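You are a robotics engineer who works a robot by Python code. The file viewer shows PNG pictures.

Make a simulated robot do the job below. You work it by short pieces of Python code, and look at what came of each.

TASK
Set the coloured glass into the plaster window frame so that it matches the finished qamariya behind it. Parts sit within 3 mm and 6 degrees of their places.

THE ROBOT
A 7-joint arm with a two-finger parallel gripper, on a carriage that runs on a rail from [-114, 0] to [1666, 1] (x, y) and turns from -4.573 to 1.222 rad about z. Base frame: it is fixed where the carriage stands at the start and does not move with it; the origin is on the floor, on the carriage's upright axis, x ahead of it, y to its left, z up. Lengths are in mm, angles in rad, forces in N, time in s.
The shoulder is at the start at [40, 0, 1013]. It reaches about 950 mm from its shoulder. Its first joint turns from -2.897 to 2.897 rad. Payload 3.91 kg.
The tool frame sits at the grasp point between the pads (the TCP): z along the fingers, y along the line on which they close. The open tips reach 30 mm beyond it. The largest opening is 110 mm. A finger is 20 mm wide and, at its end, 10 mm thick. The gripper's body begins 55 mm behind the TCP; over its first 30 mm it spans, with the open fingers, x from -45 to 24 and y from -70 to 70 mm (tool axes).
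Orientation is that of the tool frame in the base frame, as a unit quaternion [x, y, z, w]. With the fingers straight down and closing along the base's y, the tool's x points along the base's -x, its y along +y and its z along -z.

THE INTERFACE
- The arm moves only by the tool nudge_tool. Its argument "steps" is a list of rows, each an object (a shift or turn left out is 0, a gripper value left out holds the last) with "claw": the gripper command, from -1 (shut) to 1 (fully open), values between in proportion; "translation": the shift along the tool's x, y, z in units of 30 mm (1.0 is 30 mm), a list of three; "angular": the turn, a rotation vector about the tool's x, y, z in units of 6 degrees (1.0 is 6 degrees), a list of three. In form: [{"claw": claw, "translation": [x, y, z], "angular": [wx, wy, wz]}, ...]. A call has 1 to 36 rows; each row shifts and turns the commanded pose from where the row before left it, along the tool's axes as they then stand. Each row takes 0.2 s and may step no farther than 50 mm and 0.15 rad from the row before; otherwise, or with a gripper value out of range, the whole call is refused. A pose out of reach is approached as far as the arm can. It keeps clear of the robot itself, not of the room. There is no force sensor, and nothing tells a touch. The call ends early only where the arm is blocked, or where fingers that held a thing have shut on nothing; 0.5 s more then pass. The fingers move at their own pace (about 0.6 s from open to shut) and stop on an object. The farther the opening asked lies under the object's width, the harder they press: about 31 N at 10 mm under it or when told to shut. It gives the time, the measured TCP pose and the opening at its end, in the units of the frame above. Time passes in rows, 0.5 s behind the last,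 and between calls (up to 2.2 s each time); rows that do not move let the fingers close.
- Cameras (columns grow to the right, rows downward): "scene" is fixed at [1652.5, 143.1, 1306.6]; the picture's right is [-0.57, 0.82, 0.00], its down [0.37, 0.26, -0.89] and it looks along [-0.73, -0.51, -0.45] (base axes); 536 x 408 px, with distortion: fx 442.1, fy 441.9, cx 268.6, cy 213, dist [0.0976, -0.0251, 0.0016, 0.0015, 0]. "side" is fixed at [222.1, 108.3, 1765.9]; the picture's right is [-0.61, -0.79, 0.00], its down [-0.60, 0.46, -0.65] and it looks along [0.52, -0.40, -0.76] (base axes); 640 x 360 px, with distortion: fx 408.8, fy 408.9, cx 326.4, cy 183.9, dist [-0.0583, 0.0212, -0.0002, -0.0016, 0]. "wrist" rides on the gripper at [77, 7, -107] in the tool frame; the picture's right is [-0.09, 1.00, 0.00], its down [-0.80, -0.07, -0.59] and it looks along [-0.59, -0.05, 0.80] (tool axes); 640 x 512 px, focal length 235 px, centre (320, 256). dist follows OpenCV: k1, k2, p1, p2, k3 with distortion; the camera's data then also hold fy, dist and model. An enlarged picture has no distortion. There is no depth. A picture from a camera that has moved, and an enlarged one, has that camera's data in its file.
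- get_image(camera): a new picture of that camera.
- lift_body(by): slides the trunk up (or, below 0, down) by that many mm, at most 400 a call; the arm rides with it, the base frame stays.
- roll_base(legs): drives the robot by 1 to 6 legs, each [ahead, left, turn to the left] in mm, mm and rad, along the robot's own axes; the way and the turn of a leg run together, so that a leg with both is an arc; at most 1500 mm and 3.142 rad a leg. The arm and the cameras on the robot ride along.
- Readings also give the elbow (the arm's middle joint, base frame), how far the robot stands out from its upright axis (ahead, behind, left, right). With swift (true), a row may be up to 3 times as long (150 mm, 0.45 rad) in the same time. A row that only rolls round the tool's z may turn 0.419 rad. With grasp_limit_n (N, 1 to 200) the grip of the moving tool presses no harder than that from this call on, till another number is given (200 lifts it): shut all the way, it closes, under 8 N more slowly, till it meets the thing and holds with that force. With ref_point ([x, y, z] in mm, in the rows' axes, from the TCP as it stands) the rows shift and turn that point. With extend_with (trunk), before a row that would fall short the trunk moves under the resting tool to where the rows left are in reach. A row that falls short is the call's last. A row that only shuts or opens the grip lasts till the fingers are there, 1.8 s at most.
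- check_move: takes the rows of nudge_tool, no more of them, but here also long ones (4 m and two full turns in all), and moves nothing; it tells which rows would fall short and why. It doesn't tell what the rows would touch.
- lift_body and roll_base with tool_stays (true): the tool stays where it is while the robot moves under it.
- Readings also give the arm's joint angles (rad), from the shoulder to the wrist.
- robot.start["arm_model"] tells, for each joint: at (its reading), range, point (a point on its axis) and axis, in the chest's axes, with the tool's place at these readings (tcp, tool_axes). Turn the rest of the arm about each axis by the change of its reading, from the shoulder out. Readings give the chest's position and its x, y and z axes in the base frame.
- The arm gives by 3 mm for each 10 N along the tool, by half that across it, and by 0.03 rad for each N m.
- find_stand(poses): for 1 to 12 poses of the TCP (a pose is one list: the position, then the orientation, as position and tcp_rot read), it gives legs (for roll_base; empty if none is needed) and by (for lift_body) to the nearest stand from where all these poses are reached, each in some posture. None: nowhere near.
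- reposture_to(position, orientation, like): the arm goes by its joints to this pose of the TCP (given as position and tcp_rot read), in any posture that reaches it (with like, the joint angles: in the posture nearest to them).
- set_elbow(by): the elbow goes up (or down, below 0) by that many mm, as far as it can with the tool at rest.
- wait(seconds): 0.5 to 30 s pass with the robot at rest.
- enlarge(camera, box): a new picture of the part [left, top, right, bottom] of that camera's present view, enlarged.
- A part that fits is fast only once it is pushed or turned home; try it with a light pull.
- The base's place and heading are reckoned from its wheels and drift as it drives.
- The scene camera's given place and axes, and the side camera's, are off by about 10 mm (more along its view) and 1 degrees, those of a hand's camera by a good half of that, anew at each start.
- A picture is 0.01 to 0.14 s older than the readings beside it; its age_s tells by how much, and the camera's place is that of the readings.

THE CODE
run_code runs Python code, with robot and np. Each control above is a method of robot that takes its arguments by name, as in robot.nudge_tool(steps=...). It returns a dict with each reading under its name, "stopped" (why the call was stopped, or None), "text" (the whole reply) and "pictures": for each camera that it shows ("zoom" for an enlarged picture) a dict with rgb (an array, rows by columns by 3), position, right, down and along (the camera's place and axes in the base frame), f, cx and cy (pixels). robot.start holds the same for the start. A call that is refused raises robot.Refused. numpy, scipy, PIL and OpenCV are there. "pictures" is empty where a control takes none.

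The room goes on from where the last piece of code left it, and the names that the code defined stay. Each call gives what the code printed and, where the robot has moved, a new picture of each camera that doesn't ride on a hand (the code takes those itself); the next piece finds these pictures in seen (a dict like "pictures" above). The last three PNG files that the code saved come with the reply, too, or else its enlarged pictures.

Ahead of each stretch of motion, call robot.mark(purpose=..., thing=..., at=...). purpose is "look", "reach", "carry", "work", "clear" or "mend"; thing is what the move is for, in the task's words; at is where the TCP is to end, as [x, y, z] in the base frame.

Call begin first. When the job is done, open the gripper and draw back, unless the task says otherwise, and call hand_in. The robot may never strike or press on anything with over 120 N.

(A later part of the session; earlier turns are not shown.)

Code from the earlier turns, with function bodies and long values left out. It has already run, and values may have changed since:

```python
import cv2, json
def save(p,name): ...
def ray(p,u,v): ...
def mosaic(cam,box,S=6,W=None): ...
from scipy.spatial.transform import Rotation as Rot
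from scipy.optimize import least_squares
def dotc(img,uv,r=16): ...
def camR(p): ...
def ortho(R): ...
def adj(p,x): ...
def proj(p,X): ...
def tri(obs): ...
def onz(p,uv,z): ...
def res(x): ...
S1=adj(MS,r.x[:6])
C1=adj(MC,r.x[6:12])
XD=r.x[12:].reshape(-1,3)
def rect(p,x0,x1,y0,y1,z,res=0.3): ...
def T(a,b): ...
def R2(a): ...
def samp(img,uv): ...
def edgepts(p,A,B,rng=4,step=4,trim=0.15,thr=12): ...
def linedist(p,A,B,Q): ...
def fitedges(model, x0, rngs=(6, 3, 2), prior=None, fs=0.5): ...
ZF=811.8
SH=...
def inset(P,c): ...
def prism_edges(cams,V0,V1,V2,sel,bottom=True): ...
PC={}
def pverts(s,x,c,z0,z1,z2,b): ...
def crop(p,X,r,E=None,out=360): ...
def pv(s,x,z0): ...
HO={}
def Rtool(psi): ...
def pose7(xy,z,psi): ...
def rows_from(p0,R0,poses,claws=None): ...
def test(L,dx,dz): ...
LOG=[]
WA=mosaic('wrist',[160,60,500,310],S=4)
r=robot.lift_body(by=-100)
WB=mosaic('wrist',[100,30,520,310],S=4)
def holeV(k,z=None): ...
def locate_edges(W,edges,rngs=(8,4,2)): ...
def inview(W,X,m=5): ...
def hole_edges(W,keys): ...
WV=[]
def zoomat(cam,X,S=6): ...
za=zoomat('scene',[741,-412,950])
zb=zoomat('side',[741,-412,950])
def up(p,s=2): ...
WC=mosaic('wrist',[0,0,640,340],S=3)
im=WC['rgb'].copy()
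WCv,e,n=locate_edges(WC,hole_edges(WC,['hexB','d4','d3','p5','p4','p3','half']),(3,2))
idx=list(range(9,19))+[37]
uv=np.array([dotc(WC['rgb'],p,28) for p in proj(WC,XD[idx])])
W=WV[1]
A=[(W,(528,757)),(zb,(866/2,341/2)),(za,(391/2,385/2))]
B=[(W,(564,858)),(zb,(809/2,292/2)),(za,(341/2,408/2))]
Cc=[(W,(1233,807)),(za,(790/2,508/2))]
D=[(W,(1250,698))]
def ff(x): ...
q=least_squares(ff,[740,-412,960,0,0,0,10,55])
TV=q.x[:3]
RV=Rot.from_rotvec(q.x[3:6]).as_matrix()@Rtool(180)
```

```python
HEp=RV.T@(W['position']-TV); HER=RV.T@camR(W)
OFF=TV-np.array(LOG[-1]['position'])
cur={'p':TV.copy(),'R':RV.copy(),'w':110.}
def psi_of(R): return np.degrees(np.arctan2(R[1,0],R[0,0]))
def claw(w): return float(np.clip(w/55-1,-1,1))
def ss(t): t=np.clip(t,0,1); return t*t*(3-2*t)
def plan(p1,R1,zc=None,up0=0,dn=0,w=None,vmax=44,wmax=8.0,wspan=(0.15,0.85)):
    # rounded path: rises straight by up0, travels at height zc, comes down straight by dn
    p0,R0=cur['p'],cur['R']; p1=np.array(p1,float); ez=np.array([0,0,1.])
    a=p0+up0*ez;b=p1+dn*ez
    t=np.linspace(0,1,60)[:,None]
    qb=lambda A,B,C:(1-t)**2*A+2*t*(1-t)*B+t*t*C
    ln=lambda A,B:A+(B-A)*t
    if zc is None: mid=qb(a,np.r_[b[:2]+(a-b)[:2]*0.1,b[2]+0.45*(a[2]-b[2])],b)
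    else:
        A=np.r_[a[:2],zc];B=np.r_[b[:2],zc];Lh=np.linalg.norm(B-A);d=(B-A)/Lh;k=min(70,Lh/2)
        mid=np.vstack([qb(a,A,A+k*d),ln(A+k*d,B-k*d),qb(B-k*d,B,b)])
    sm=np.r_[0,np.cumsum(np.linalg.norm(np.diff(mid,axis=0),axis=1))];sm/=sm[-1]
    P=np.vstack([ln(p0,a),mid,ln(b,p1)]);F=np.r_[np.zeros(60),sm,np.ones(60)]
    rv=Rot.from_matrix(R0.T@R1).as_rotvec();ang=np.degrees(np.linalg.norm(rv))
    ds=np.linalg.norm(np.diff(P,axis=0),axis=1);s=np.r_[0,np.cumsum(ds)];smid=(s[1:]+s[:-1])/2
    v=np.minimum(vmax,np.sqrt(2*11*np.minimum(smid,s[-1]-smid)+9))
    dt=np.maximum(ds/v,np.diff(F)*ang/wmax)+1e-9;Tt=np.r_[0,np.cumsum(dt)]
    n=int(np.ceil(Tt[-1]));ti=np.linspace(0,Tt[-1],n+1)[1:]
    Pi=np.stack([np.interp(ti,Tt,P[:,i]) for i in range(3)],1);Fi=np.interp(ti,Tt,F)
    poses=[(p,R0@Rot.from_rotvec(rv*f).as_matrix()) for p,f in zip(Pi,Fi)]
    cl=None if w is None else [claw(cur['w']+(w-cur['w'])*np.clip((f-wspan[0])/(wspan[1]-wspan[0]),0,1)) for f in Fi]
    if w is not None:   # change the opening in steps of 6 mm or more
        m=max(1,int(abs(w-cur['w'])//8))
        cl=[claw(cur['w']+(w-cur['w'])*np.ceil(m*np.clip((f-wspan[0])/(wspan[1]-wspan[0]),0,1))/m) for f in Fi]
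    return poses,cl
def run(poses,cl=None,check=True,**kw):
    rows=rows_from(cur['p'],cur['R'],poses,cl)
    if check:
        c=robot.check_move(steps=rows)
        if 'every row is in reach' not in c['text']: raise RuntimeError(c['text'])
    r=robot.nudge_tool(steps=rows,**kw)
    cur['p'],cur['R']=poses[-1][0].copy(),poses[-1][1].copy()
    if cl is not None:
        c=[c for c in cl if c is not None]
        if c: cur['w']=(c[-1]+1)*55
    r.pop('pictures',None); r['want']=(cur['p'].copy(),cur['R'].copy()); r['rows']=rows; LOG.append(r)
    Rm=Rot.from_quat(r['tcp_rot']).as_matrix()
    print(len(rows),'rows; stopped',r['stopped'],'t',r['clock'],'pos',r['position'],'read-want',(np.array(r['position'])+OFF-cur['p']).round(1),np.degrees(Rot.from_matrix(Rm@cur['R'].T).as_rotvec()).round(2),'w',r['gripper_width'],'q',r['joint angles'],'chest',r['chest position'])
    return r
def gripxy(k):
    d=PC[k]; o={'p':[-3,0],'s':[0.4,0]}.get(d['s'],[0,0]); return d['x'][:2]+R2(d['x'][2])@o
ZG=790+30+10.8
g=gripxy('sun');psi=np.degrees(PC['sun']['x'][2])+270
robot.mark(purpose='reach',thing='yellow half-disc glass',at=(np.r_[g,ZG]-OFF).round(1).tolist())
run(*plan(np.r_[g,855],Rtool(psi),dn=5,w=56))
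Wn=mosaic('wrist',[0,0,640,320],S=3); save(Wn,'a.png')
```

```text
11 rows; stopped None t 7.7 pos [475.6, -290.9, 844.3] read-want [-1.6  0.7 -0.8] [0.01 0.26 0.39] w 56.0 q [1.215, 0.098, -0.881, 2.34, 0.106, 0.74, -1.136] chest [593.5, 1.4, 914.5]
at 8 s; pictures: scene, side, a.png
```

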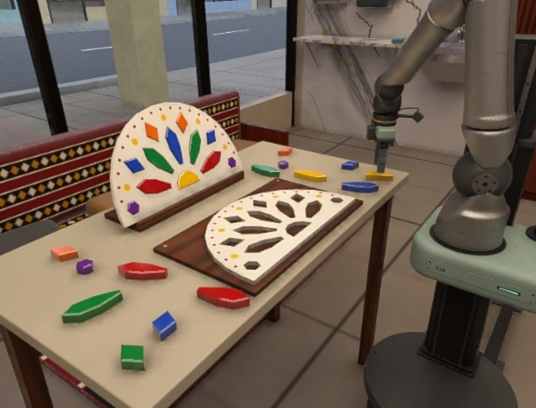

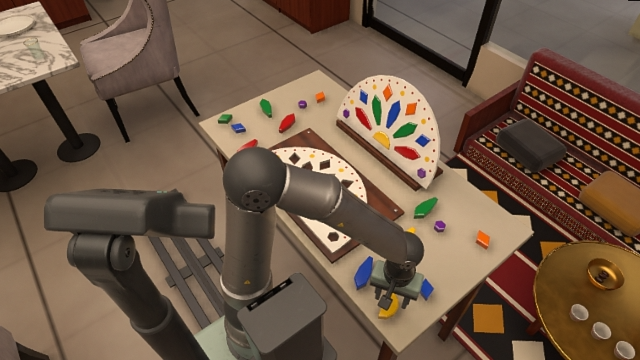

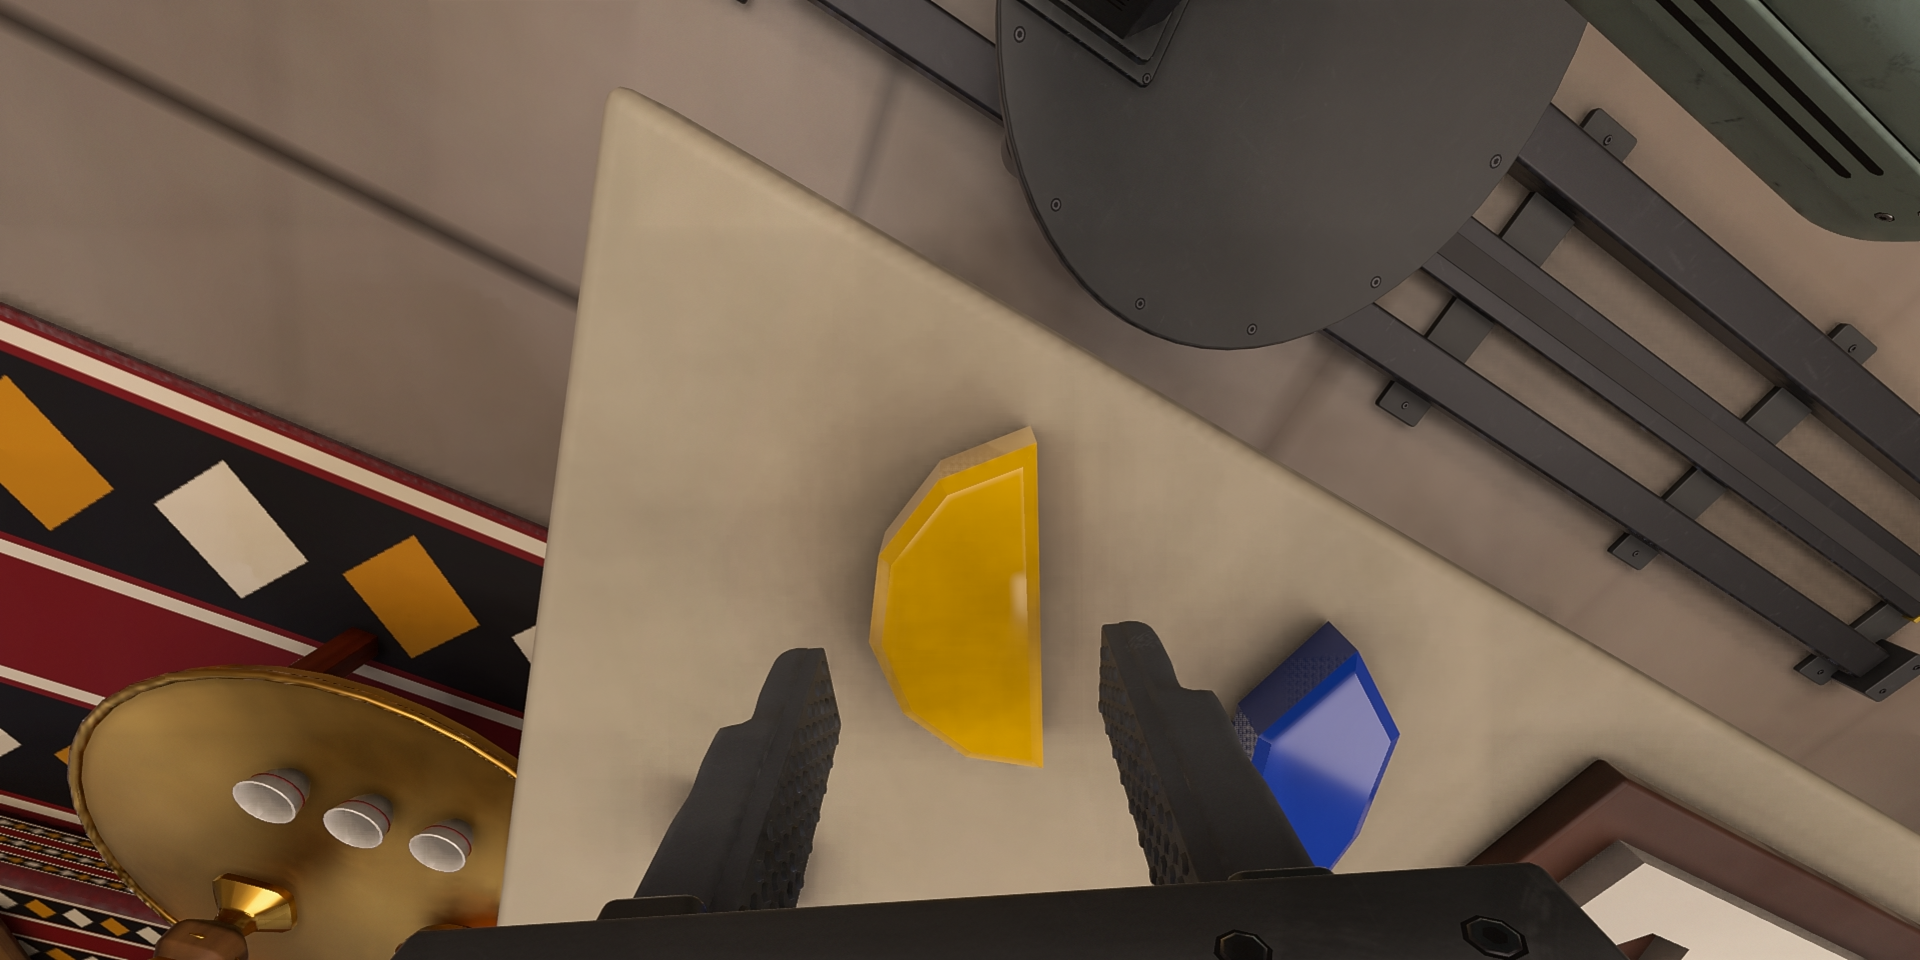

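```python
def wcam(Wp,p,R):
    c=dict(Wp);c['position']=p+R@HEp;c['right'],c['down'],c['along']=(R@HER).T;return c
def finger_edges(c,p,R,w):
    E=[]
    for s in (-1,1):
        y=s*(w/2+0.5);f=lambda x,y,z:p+R@np.array([x,y,z])
        E+=[(c,f(-9.8,y,30),f(9.8,y,30)),(c,f(-9.8,y,30),f(-9.8,y,-20)),(c,f(9.8,y,30),f(9.8,y,-20)),(c,f(9.8,y,30),f(9.8,y+s*9,30)),(c,f(-9.8,y,30),f(-9.8,y+s*9,30))]
    return E
def locate_tool(Wp,pieces=(),holes=(),rngs=(14,7,3,2),tilt=0.002):
    p0,R0=cur['p'],cur['R']; c0=wcam(Wp,p0,R0)
    ed=hole_edges(c0,holes)
    for k in pieces:
        d=PC[k];E,_=prism_edges([c0],*pv(d['s'],d['x'],d.get('z',790)),None)
        ed+=[(A,B) for _,A,B in E if inview(c0,A) and inview(c0,B)]
    def model(x,sel):
        c=wcam(Wp,p0+x[:3],Rot.from_rotvec(x[3:]).as_matrix()@R0);return [(c,A,B) for A,B in ed],None
    x,e,n=fitedges(model,np.zeros(6),rngs,prior=lambda x:np.r_[x[:3]/20,np.repeat(x[3:5]/tilt/10,100),x[5]/0.1])
    print('tool off',x[:3].round(2),np.degrees(x[3:]).round(2),'res',round(e,2),n)
    E,_=model(x,None)
    return p0+x[:3],Rot.from_rotvec(x[3:]).as_matrix()@R0,E
p,R,E=locate_tool(Wn,['sun','blueP'])
p_,R_,E_=locate_tool(Wn,['sun','blueP'],tilt=0.05)
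za=zoomat('scene',p-[0,0,20])
save(np.hstack([crop(E[0][0],p-[-20,0,40],400,E+finger_edges(E[0][0],p,R,56),800),crop(za,p-[0,0,30],130,finger_edges(za,p,R,56),800)]),'a.png')
```

```text
tool off [ 3.14 -0.33 -0.45] [0.07 0.09 0.04] res 0.08 567
tool off [ 3.16 -0.37 -0.39] [0.15 0.13 0.04] res 0.05 567
at 8 s; pictures: a.png
```

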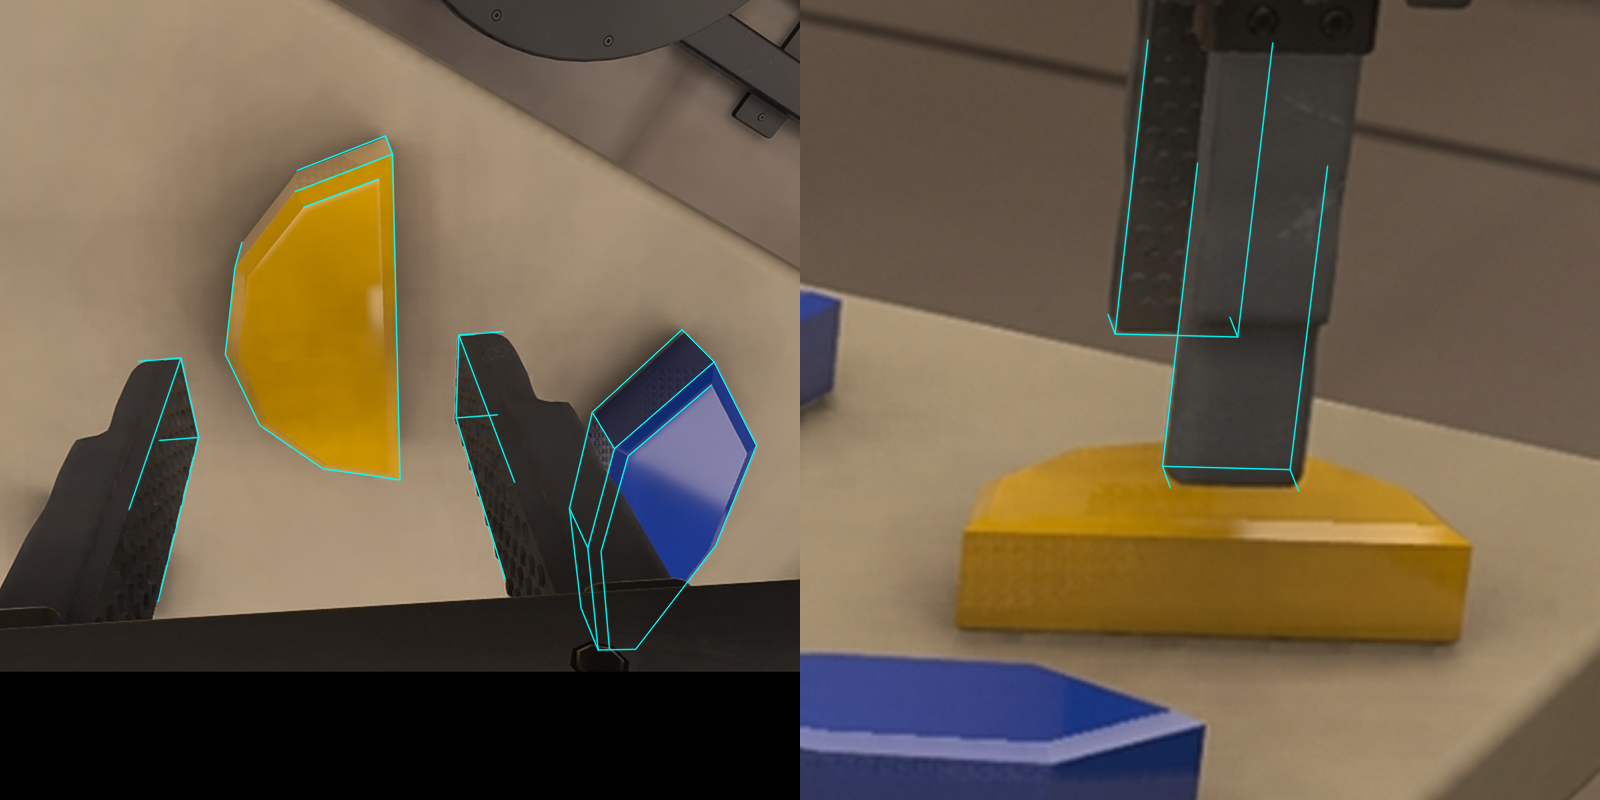

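```python
cur['p'],cur['R']=p_,R_
CAL=[]
def record(tag): CAL.append((tag,cur['p'].copy(),cur['R'].copy(),LOG[-1]))
record('sun hover')
def descend(p1,R1,fr=((0.25,0.6),(0.6,1),(0.88,1),(1,1))):
    p0,R0=cur['p'],cur['R'];rv=Rot.from_matrix(R0.T@R1).as_rotvec()
    return [(p0+(p1-p0)*[b,b,a],R0@Rot.from_rotvec(rv*b).as_matrix()) for a,b in fr]
def grasp(k,psi):
    ps=descend(np.r_[gripxy(k),ZG],Rtool(psi))
    return run(ps+[ps[-1]],[None]*len(ps)+[-1])
grasp('sun',psi)
def wz(box=(190,90,450,298)): return dict(robot.enlarge(camera='wrist',box=list(box))['pictures']['zoom'])
Wn=mosaic('wrist',[120,60,540,320],S=3)
p,R,E=locate_tool(Wn,['blueP'],rngs=(7,3,2))
p2,R2_,E2=locate_tool(Wn,['sun'],rngs=(7,3,2))
za=zoomat('scene',p-[0,0,20])
save(np.hstack([crop(E2[0][0],p-[-20,0,40],400,E2,800),crop(za,p-[0,0,30],130,None,800)]),'a.png')
```

```text
5 rows; stopped None t 9.7 pos [472.7, -292.0, 821.0] read-want [-4.5 -0.4  0.1] [-0.26  0.01  0.24] w 39.3 q [1.271, 0.175, -0.853, 2.361, 0.218, 0.672, -1.253] chest [593.5, 1.4, 914.5]
tool off [ 0.37 -1.92  0.37] [-0.02  0.06  0.34] res 0.05 451
tool off [ 0.9  -0.94  0.85] [0.02 0.08 0.46] res 0.07 490
at 10 s; pictures: scene, side, a.png
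```

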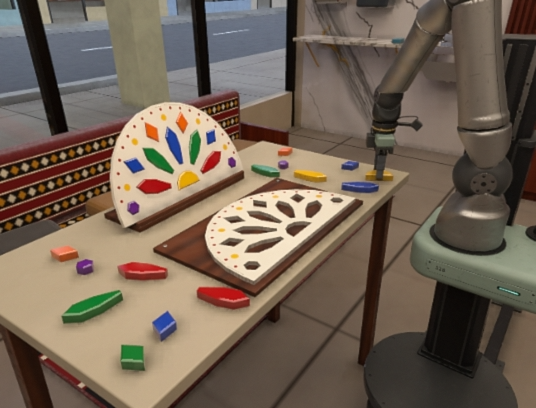

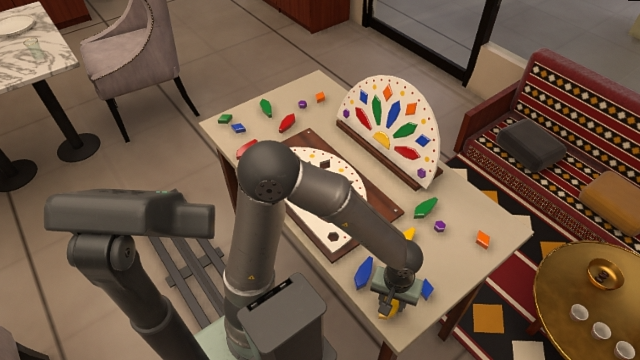

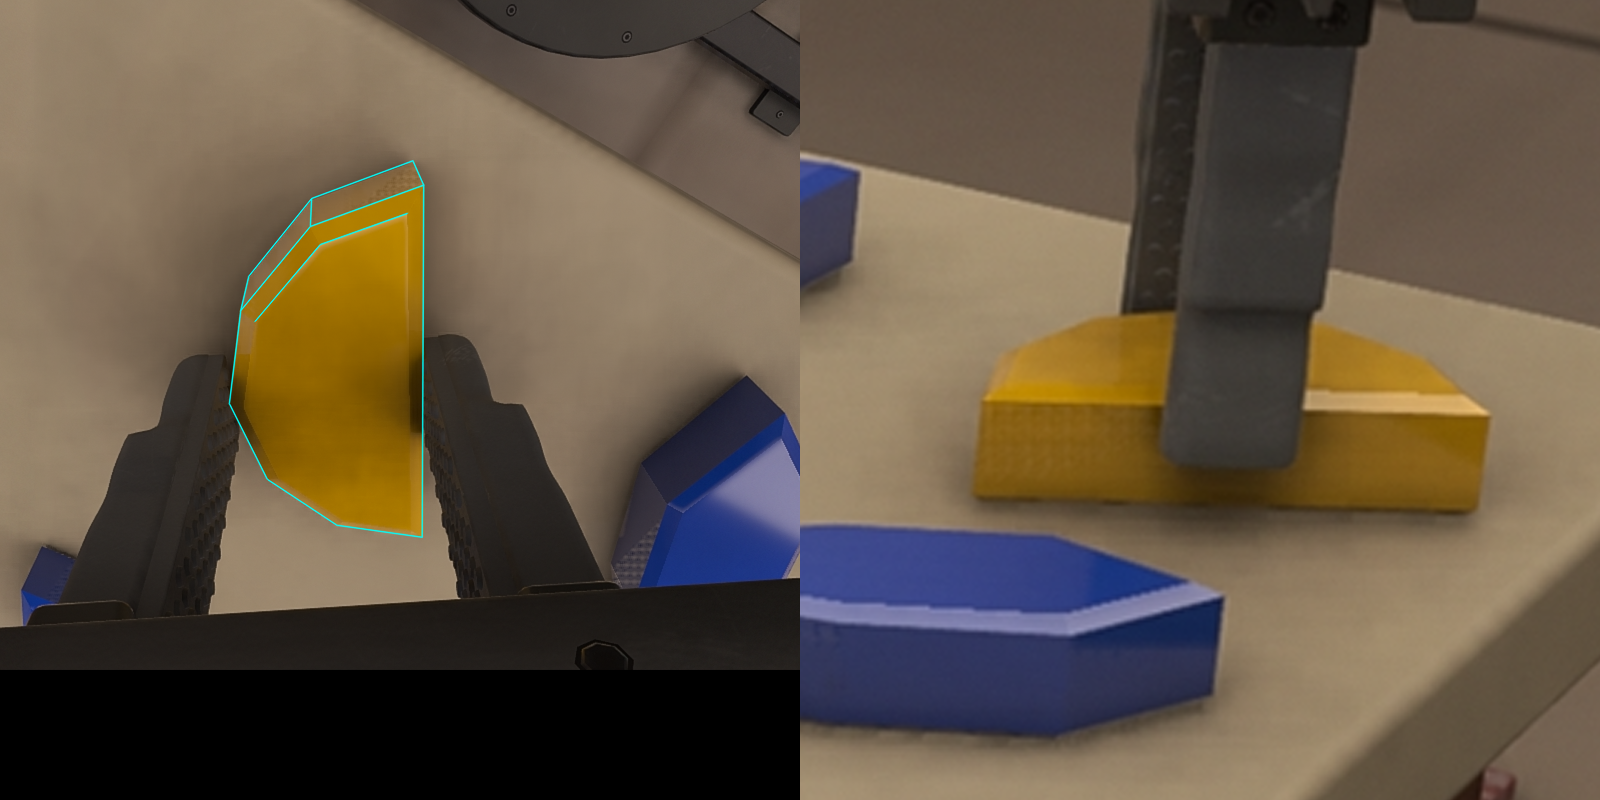

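```python
cur['p'],cur['R']=p,R; record('sun grasp')
def placexy(h):
    d=HO[h]; o={'p':[-3,0],'s':[0.4,0]}.get(d['s'],[0,0]); return d['x'][:2]+R2(d['x'][2])@o
g=placexy('half');psi=np.degrees(HO['half']['x'][2])+270
robot.mark(purpose='carry',thing='yellow half-disc glass',at=(np.r_[g,ZG+12]-OFF).round(1).tolist())
run(*plan(np.r_[g,861],Rtool(psi),zc=895,up0=15,dn=8))
Wn=mosaic('wrist',[60,0,580,320],S=3)
p,R,E=locate_tool(Wn,holes=['hexB','d4','d3','p5','p4'],rngs=(20,10,4,2),tilt=0.02)
za=zoomat('scene',p-[0,0,35]);zb=zoomat('side',p-[0,0,35])
save(crop(E[0][0],p-[20,0,40],700,E,1000),'a.png');save(up(za),'b.png');save(zb,'c.png')
```

```text
15 rows; stopped None t 13.1 pos [897.0, -317.1, 851.2] read-want [-5.  -0.8  0.1] [ 0.    0.11 -0.09] w 39.3 q [0.621, 0.239, -0.288, 2.096, 0.093, 0.817, -0.96] chest [593.5, 1.4, 914.5]
tool off [-5.59 -2.12 -0.07] [ 0.12  0.   -0.26] res 0.04 505
at 13 s; pictures: scene, side, a.png, b.png, c.png
```

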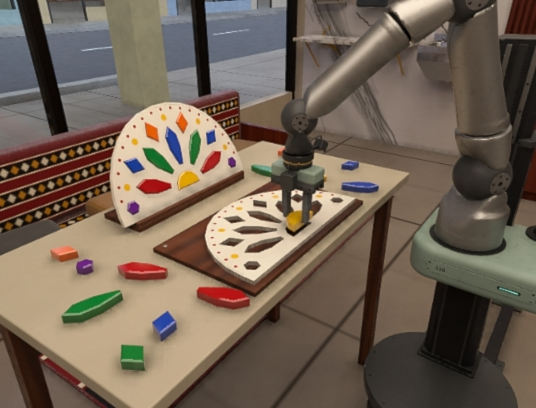

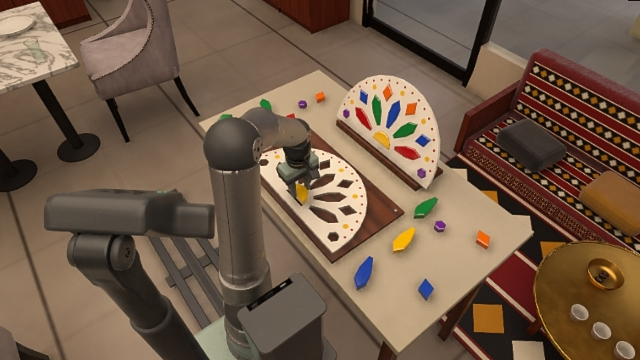

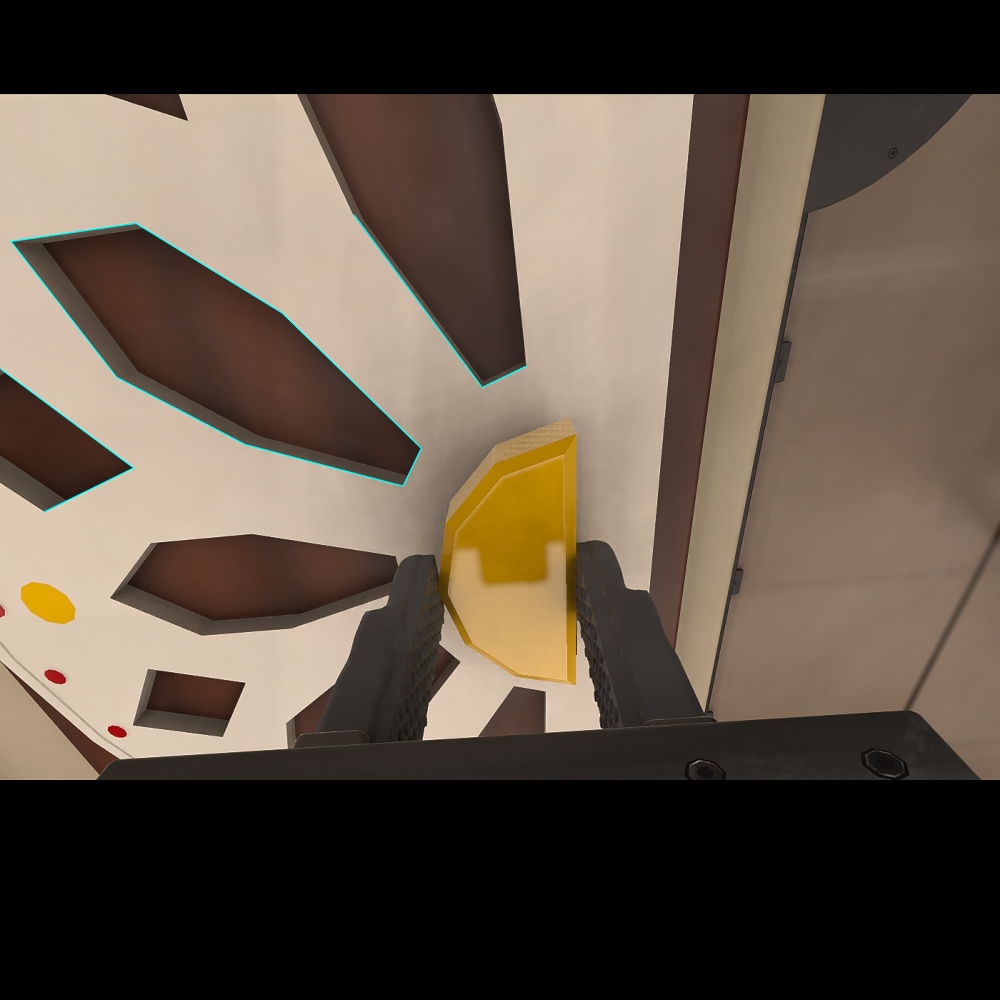

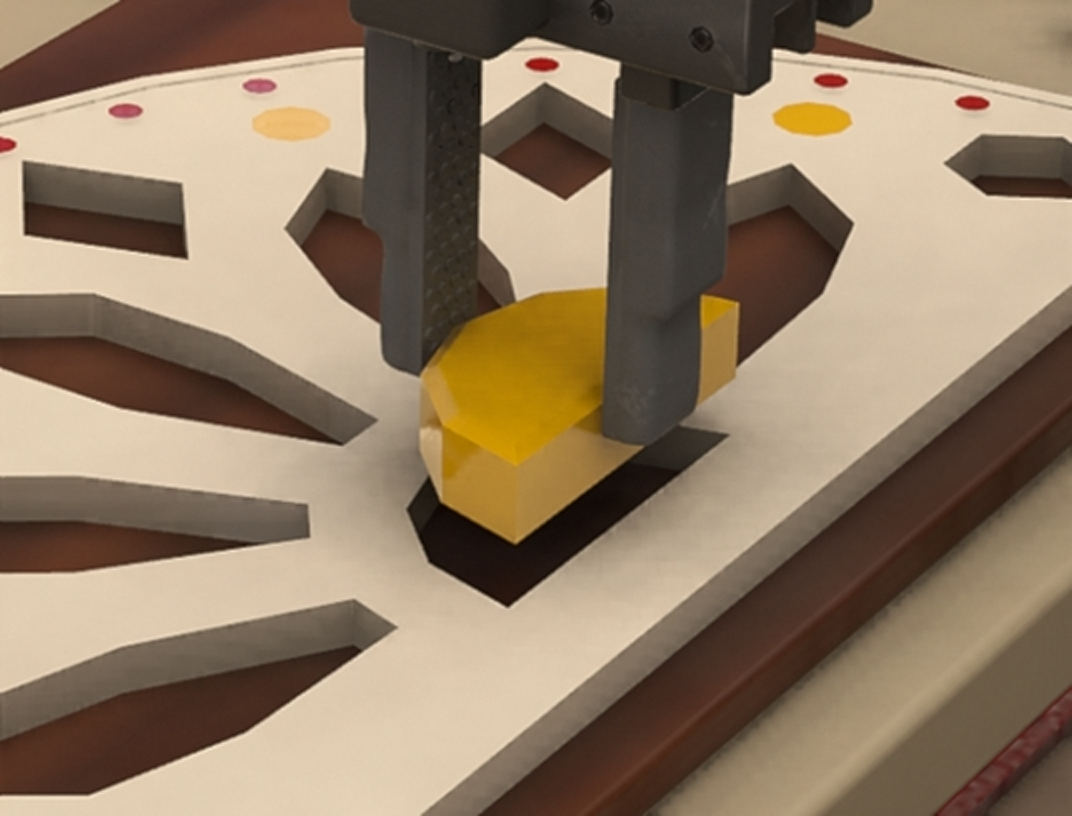

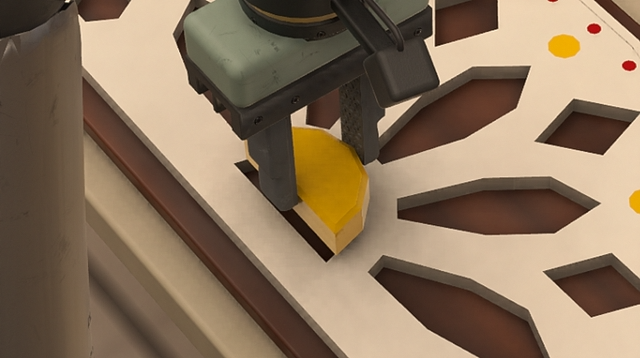

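```python
def Rz(a): return Rot.from_rotvec([0,0,a]).as_matrix()
def pv6(s,t,Rp): return [V@Rp.T+t for V in pv(s,np.zeros(3),0)]
def fit_held(s,t0,Rp0,cams,rngs=(6,3,2),quiet=False):
    def model(x,sel): return prism_edges(cams,*pv6(s,t0+x[:3],Rot.from_rotvec(x[3:]).as_matrix()@Rp0),sel)
    x,e,n=fitedges(model,np.zeros(6),rngs,prior=lambda x:np.r_[x[:3]/5,np.repeat(x[3:5]/0.1,25),x[5]/0.1])
    return t0+x[:3],Rot.from_rotvec(x[3:]).as_matrix()@Rp0,model(x,None)[0],e,n
def holepose(h,z): return np.r_[HO[h]['x'][:2],z],Rz(HO[h]['x'][2])
def report(h,t,Rp,tag=''):
    th,Rh=holepose(h,ZF); print(tag,'piece-hole',(t-th).round(2),np.degrees(Rot.from_matrix(Rp@Rh.T).as_rotvec()).round(2))
def nominal_inhand(h,psi):
    th,Rh=holepose(h,802);Rt=Rtool(psi);return Rt.T@(th-np.r_[placexy(h),ZG+12]),Rt.T@Rh
ih=nominal_inhand('half',psi)
wc=E[0][0]
for cams in ([wc],[za,zb],[wc,za,zb]):
    t,Rp,E3,e,n=fit_held('s',p+R@ih[0],R@ih[1],cams); report('half',t,Rp,(round(e,2),n))
print('in hand',R.T@(t-p))
save(np.hstack([crop(wc,t+[0,0,10],240,E3,500),crop(za,t+[0,0,10],110,E3,500),crop(zb,t+[0,0,10],90,E3,500)]),'a.png')
```

```text
(np.float64(0.13), 260) piece-hole [-6.71 -2.27  7.36] [ 0.29 -0.09 -0.74]
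(np.float64(0.16), 271) piece-hole [-6.98 -2.23  7.51] [ 0.27  0.29 -0.65]
(np.float64(0.16), 471) piece-hole [-6.83 -2.25  7.55] [ 0.28  0.09 -0.63]
in hand [ 1.239  0.179 41.583]
at 13 s; pictures: a.png
```

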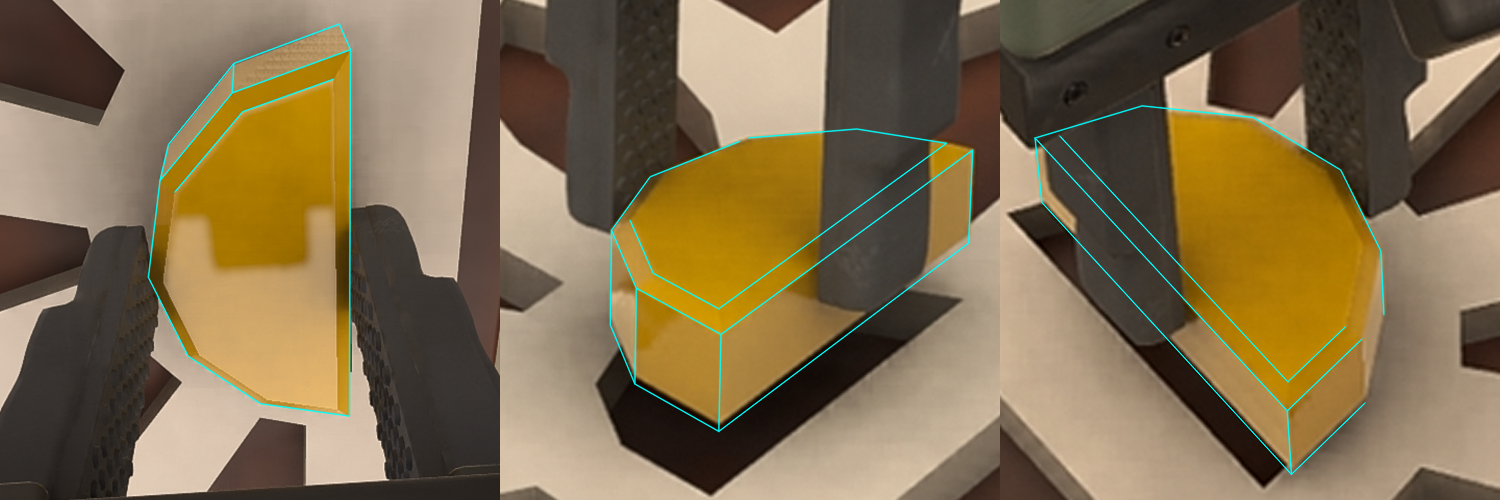

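```python
cur['p'],cur['R']=p,R; record('half hover')
IH=(R.T@(t-p),R.T@Rp)
def tool_for(h,z):
    th,Rh=holepose(h,z);Rt=Rh@IH[1].T;return th-Rt@IH[0],Rt
run(descend(*tool_for('half',ZF+1.5),fr=((0.4,0.6),(0.85,0.95),(1,1))))
Wn=mosaic('wrist',[60,0,580,320],S=3)
p,R,E=locate_tool(Wn,holes=['hexB','d4','d3','p5','p4','p3','d2'],rngs=(8,4,2),tilt=0.02)
za=zoomat('scene',p-[0,0,35]);zb=zoomat('side',p-[0,0,35]);wc=E[0][0]
report('half',p+R@IH[0],R@IH[1])
t,Rp,E3,e,n=fit_held('s',p+R@IH[0],R@IH[1],[wc,za,zb],(3,2)); report('half',t,Rp,(round(e,2),n))
save(np.hstack([crop(wc,t+[0,0,10],240,None,500),crop(za,t+[0,0,10],110,None,500),crop(zb,t+[0,0,10],90,None,500)]),'a.png')
```

```text
3 rows; stopped None t 14.0 pos [902.8, -314.2, 845.3] read-want [-0.4  1.7  0.3] [-0.3  -0.15 -0.  ] w 39.3 q [0.613, 0.25, -0.279, 2.101, 0.094, 0.792, -0.955] chest [593.5, 1.4, 914.5]
tool off [-0.65  0.11  0.57] [-0.04 -0.19 -0.12] res 0.12 795
 piece-hole [-0.52  0.08  2.06] [-0.04 -0.19 -0.12]
(np.float64(0.21), 572) piece-hole [-0.38  0.07  1.88] [ 0.08 -0.32 -0.14]
at 14 s; pictures: scene, side, a.png
```

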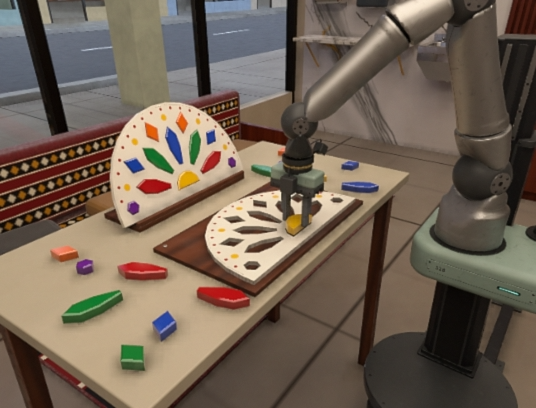

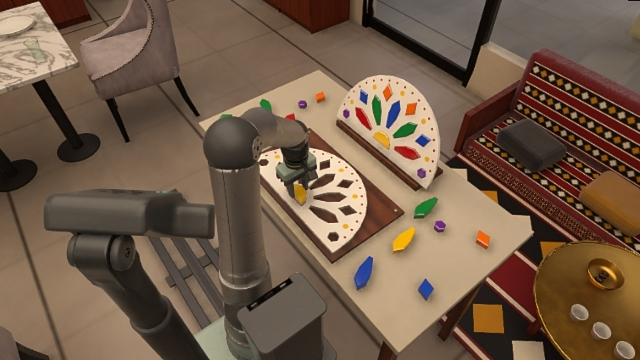

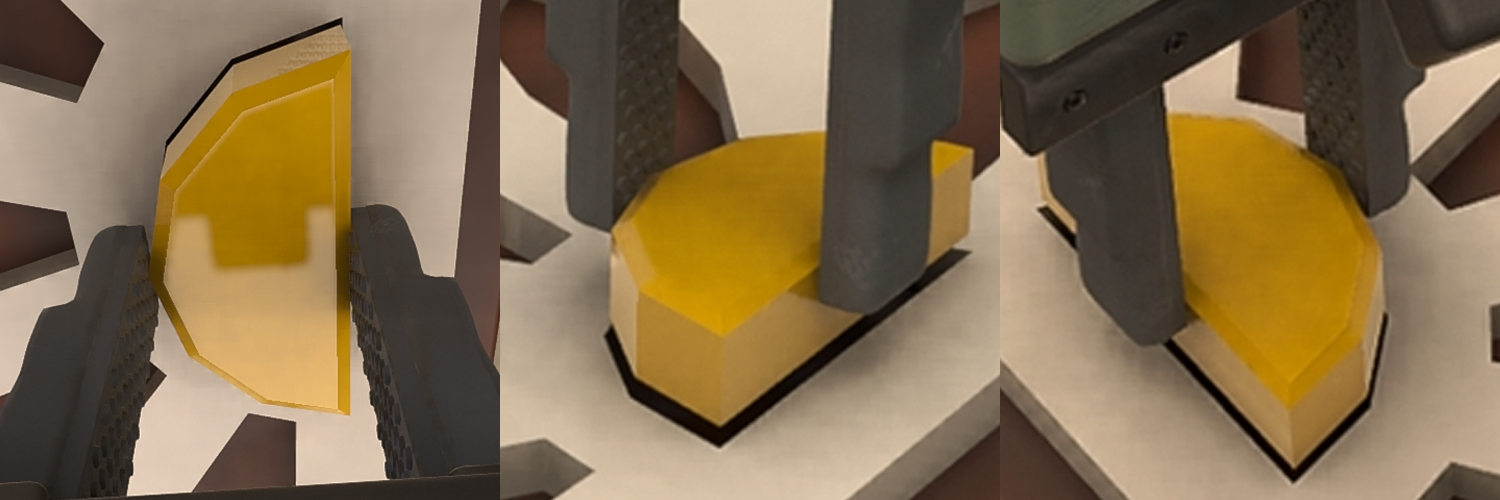

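```python
cur['p'],cur['R']=p,R; record('half mouth')
run(descend(*tool_for('half',801.6),fr=((0.2,1),(0.55,1),(0.87,1),(1,1))))
Wn=mosaic('wrist',[60,0,580,320],S=3)
p,R,E=locate_tool(Wn,holes=['hexB','d4','d3','p5','p4','p3','d2'],rngs=(20,8,4,2),tilt=0.02)
za=zoomat('scene',p-[0,0,35]);zb=zoomat('side',p-[0,0,35]);wc=E[0][0]
t=p+R@IH[0];report('half',t,R@IH[1])
E3,_=prism_edges([wc,za,zb],*pv6('s',t,R@IH[1]),None,bottom=False)
save(np.hstack([crop(wc,t+[0,0,10],240,E3,500),crop(za,t+[0,0,10],110,E3,500),crop(zb,t+[0,0,10],90,None,500)]),'a.png')
```

```text
4 rows; stopped None t 15.8 pos [903.7, -313.6, 834.5] read-want [0.5 2.3 1.2] [-0.3  -0.03 -0.  ] w 39.3 q [0.613, 0.271, -0.276, 2.112, 0.101, 0.763, -0.958] chest [593.5, 1.4, 914.5]
tool off [0.81 0.89 0.99] [-0.03 -0.04 -0.09] res 0.13 709
 piece-hole [ 0.84  0.87 -9.21] [-0.03 -0.04 -0.09]
at 16 s; pictures: scene, side, a.png
```

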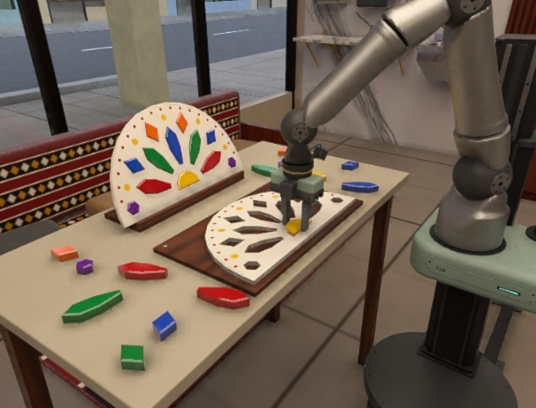

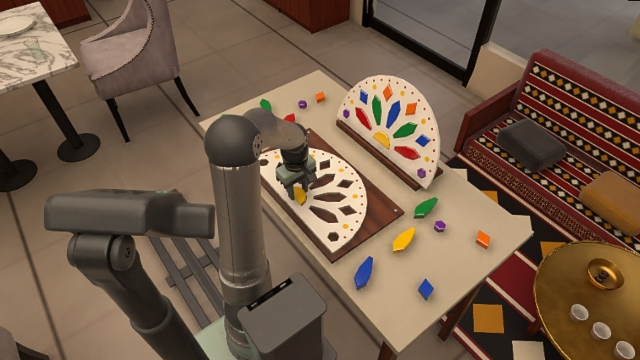

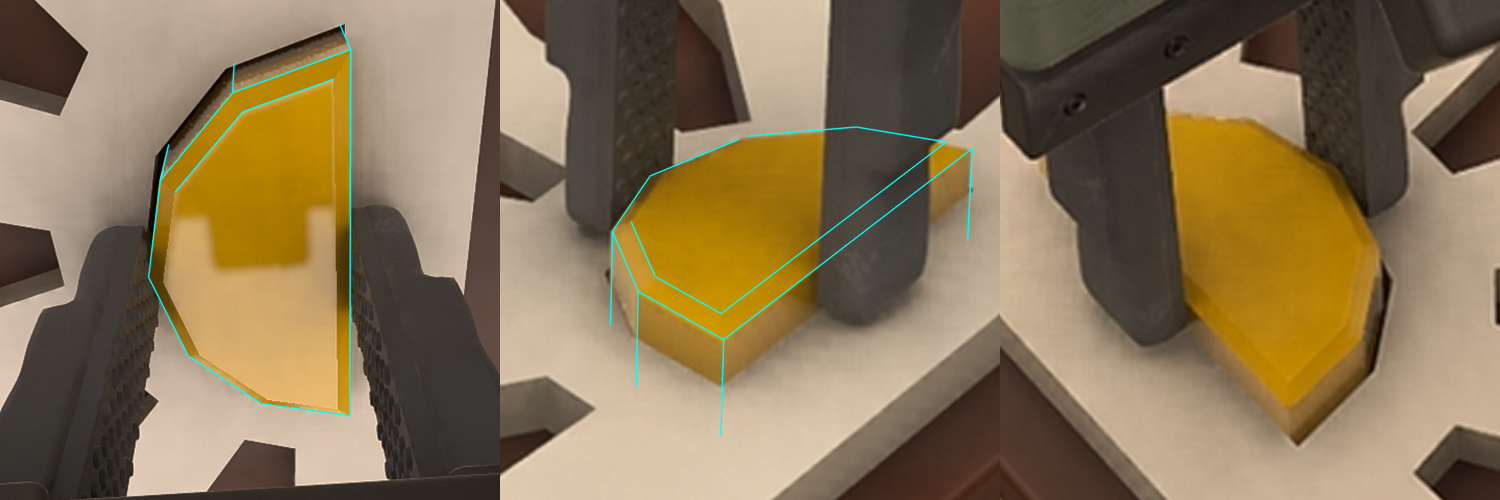

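```python
_rows_from=rows_from
def rows_from(p0,R0,poses,claws=None):
    K=np.array([1.012,1.012,1.005])
    return _rows_from(np.array(p0)*K,R0,[(q*K,Q) for q,Q in poses],claws)
WID={'s':39.6,'p':35.6,'d':32.6,'h':29.1}
NAME={'sun':'yellow half-disc glass','blueP':'blue petal glass','green1':'green petal glass','green2':'green petal glass','red1':'red petal glass','red2':'red petal glass','blue1':'blue diamond glass','blue2':'blue diamond glass','orange1':'orange diamond glass','orange2':'orange diamond glass','purple1':'purple hexagon glass','purple2':'purple hexagon glass'}
DONE={}
def base_at(X): return (np.array(LOG[-1]['position'])+(np.array(X)-cur['p'])*[1.012,1.012,1.005]).round(1).tolist()
def release(k,h):
    p0,R0=cur['p'].copy(),cur['R'].copy();w=WID[PC[k]['s']]+9
    robot.mark(purpose='clear',thing=NAME[k],at=base_at(p0+[0,0,24]))
    run([(p0,R0),(p0+[0,0,4],R0),(p0+[0,0,13],R0),(p0+[0,0,24],R0)],[claw(w),None,None,None])
    DONE[k]=h;PC[k]['x0']=PC[k]['x'];PC[k]['x']=HO[h]['x'].copy();PC[k]['z']=802
def snap(k,psi,yaw):
    s=PC[k]['s'];a=np.degrees(np.arctan2(20.66,29.95))
    o={'p':[0,180],'s':[90,270],'d':[a,-a,180+a,180-a],'h':np.arange(6)*60}[s]
    c=np.degrees(yaw)+np.array(o);d=(c-psi+180)%360-180;i=np.abs(d).argmin();assert abs(d[i])<3
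    return psi+d[i]
def near_pieces(r=230):
    return [k for k,d in PC.items() if k not in DONE and np.linalg.norm(d['x'][:2]-cur['p'][:2])<r]
def reach(k,psi,extra=14):
    psi=snap(k,psi,PC[k]['x'][2]);g=gripxy(k)
    robot.mark(purpose='reach',thing=NAME[k],at=base_at(np.r_[g,ZG]))
    run(*plan(np.r_[g,850],Rtool(psi),zc=885,dn=4,w=WID[PC[k]['s']]+extra))
    return psi
def look_pick(k):
    Wn=mosaic('wrist',[60,0,580,320],S=3)
    p,R,E=locate_tool(Wn,near_pieces(),rngs=(18,9,4,2),tilt=0.01)
    im=crop(E[0][0],p+R@[25,0,40],560,E,700)[:560]
    return p,R,im
def seated(k,cams=('scene','side')):
    d=PC[k];h=DONE[k];zs=[zoomat(c,np.r_[d['x'][:2],815]) for c in cams]
    def m(x,sel):
        V0,V1,V2=pv(d['s'],x,x[3]);V0[:,2]=ZF+1
        return prism_edges(zs,V0,V1,V2,sel,bottom=False)
    try:
        x,e,n=fitedges(m,np.r_[HO[h]['x'],802],(3,2,1.5),prior=lambda x:np.repeat((x[:2]-HO[h]['x'][:2])/5,20))
        print('seated',k,(x[:2]-HO[h]['x'][:2]).round(2),np.degrees(x[2]-HO[h]['x'][2]).round(2),'z',x[3].round(2),round(e,2),n)
    except Exception as ex: print(ex)
    return np.vstack([crop(z,np.r_[d['x'][:2],815],130,None,280) for z in zs])
release('sun','half')
psi=reach('blueP',116.8)
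p,R,im=look_pick('blueP')
save(np.hstack([im,seated('sun')]),'a.png')
```

```text
4 rows; stopped None t 17.2 pos [903.4, -314.1, 857.7] read-want [0.2 1.8 0.4] [-0.3  -0.03 -0.  ] w 48.2 q [0.604, 0.229, -0.283, 2.086, 0.082, 0.829, -0.939] chest [593.6, 1.4, 914.5]
12 rows; stopped None t 20.1 pos [582.2, -293.4, 840.5] read-want [-1.4  0.7  0.4] [-0.17  0.38  0.13] w 48.2 q [0.981, -0.012, -0.757, 2.44, -0.023, 0.709, -0.621] chest [593.5, 1.5, 914.5]
tool off [0.71 0.28 1.27] [ 0.04  0.26 -0.04] res 0.06 566
seated sun [-0.29 -0.08] -0.15 z 800.92 0.06 141
at 20 s; pictures: scene, side, a.png
```

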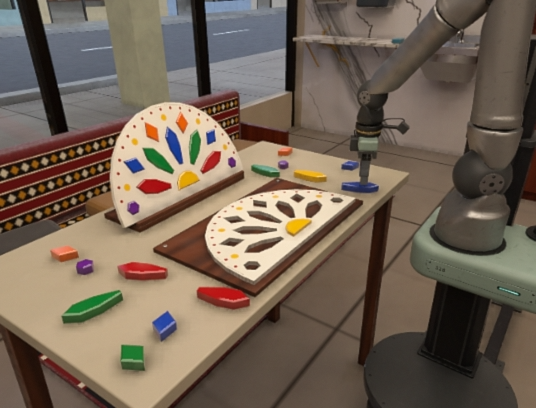

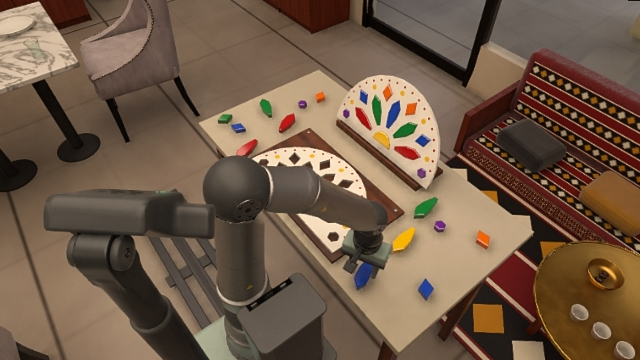

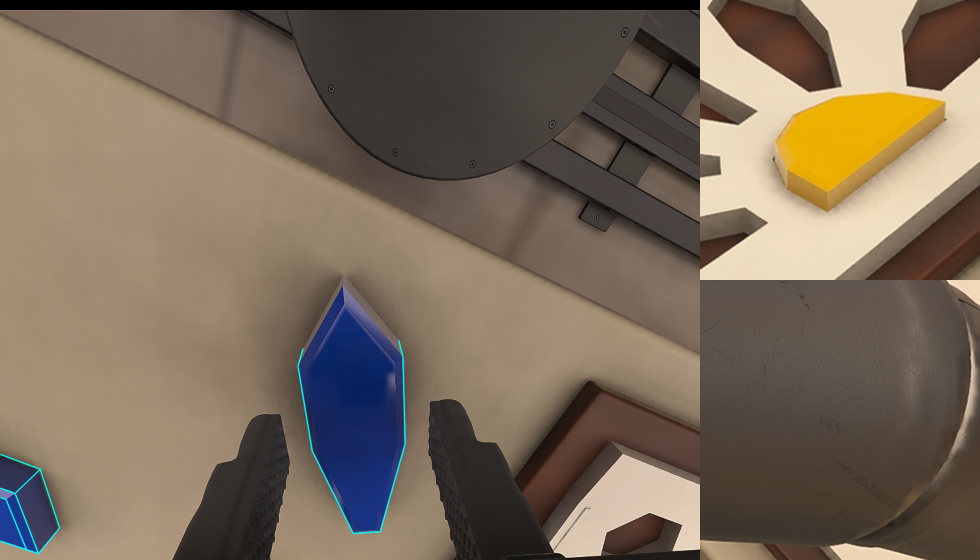

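```python
def prism_edges(cams,V0,V1,V2,sel,bottom=True):
    n=len(V0)
    if sel is None:
        sel=[]
        for ci,c in enumerate(cams):
            def vis(a,b,d):
                N=np.cross(b-a,d-a);N/=np.linalg.norm(N);e=c['position']-a;return N@e/np.linalg.norm(e)
            w=[vis(V0[i],V0[(i+1)%n],V1[i]) for i in range(n)]
            b=[vis(V1[i],V1[(i+1)%n],V2[i]) for i in range(n)]
            th=0.07 if np.linalg.norm(c['position']-V0[0])<400 else 0.15
            for i in range(n):
                j=(i+1)%n
                if w[i]>th:
                    if bottom: sel.append((ci,0,i,0,j))
                    sel.append((ci,1,i,1,j)); sel.append((ci,2,i,2,j))
                elif w[i]<0.005:
                    sel.append((ci,1,i,1,j) if b[i]>0 else (ci,2,i,2,j))
                elif th<0.1: sel.append((ci,1,i,1,j))
                if (w[i]>0)!=(w[j]>0) or min(w[i],w[j])>0.15: sel.append((ci,0,j,1,j))
    V=[V0,V1,V2]
    return [(cams[ci],V[a][i],V[b][j]) for ci,a,i,b,j in sel],sel
def pv(s,x,z0): return pverts(s,x,0.7,z0+1.3,z0+17.95,z0+20,2.95)
def carry(k,h,psi,zc=895):
    psi=snap(k,psi,HO[h]['x'][2]);g=placexy(h)
    robot.mark(purpose='carry',thing=NAME[k],at=base_at(np.r_[g,ZG+12]))
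    run(*plan(np.r_[g,ZG+22+5.5],Rtool(psi),zc=zc,up0=15,dn=10))
    return psi
def look_held(h,ih,rngs=(20,10,4,2),refit=True,side=False):
    Wn=mosaic('wrist',[20,0,620,320],S=3)
    p,R,E=locate_tool(Wn,holes=[k for k in HO if k!=h and k not in DONE.values()],rngs=rngs,tilt=0.02)
    wc=E[0][0];za=zoomat('scene',p-[0,0,35]);zb=zoomat('side',p-[0,0,35]);s=HO[h]['s']
    t,Rp=p+R@ih[0],R@ih[1];report(h,t,Rp,'pred')
    if refit:
        t,Rp,E3,e,n=fit_held(s,t,Rp,[wc],(8,4,2));report(h,t,Rp,f'wrist {e:.2f} {n}')
        t,Rp,E3,e,n=fit_held(s,t,Rp,[wc,za]+([zb] if side else []),(3,2));report(h,t,Rp,f'all {e:.2f} {n}')
        ih=(R.T@(t-p),R.T@Rp);print('in hand',ih[0])
    E3,_=prism_edges([wc,za,zb],*pv6(s,t,Rp),None,bottom=t[2]>ZF-1)
    im=np.hstack([crop(wc,p+R@[15,0,40],800,E+E3,900)[100:700],np.vstack([crop(za,t+[0,0,10],140,E3,300),crop(zb,t+[0,0,10],110,E3,300)])])
    save(im,'a.png')
    return p,R,ih
cur['p'],cur['R']=p,R; record('blueP hover')
r=grasp('blueP',psi); assert 32<r['gripper_width']<37.5
psi=carry('blueP','p3',269.8)
p,R,IH=look_held('p3',nominal_inhand('p3',psi))
```

```text
5 rows; stopped None t 21.7 pos [578.3, -292.8, 819.4] read-want [-5.3  1.3 -1.5] [-0.18 -0.29  0.04] w 35.2 q [1.0, 0.056, -0.771, 2.466, 0.077, 0.634, -0.733] chest [593.5, 1.4, 914.5]
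22 rows; stopped None t 26.6 pos [903.6, -412.1, 850.3] read-want [1.9 0.9 1.9] [-0.24 -0.4   0.36] w 35.2 q [0.829, 0.414, -0.204, 1.829, 0.108, 0.901, -2.658] chest [593.5, 1.4, 914.2]
tool off [ 1.99 -0.29  1.65] [-0.47 -0.34  0.27] res 0.11 1187
pred piece-hole [ 2.25 -0.62  7.37] [-0.47 -0.34  0.27]
wrist 0.12 376 piece-hole [2.45 0.27 8.02] [-0.76 -0.59  0.2 ]
all 0.15 573 piece-hole [2.44 0.27 8.11] [-0.73 -0.61  0.21]
in hand [ 2.12  -0.194 40.058]
at 27 s; pictures: scene, side, a.png
```

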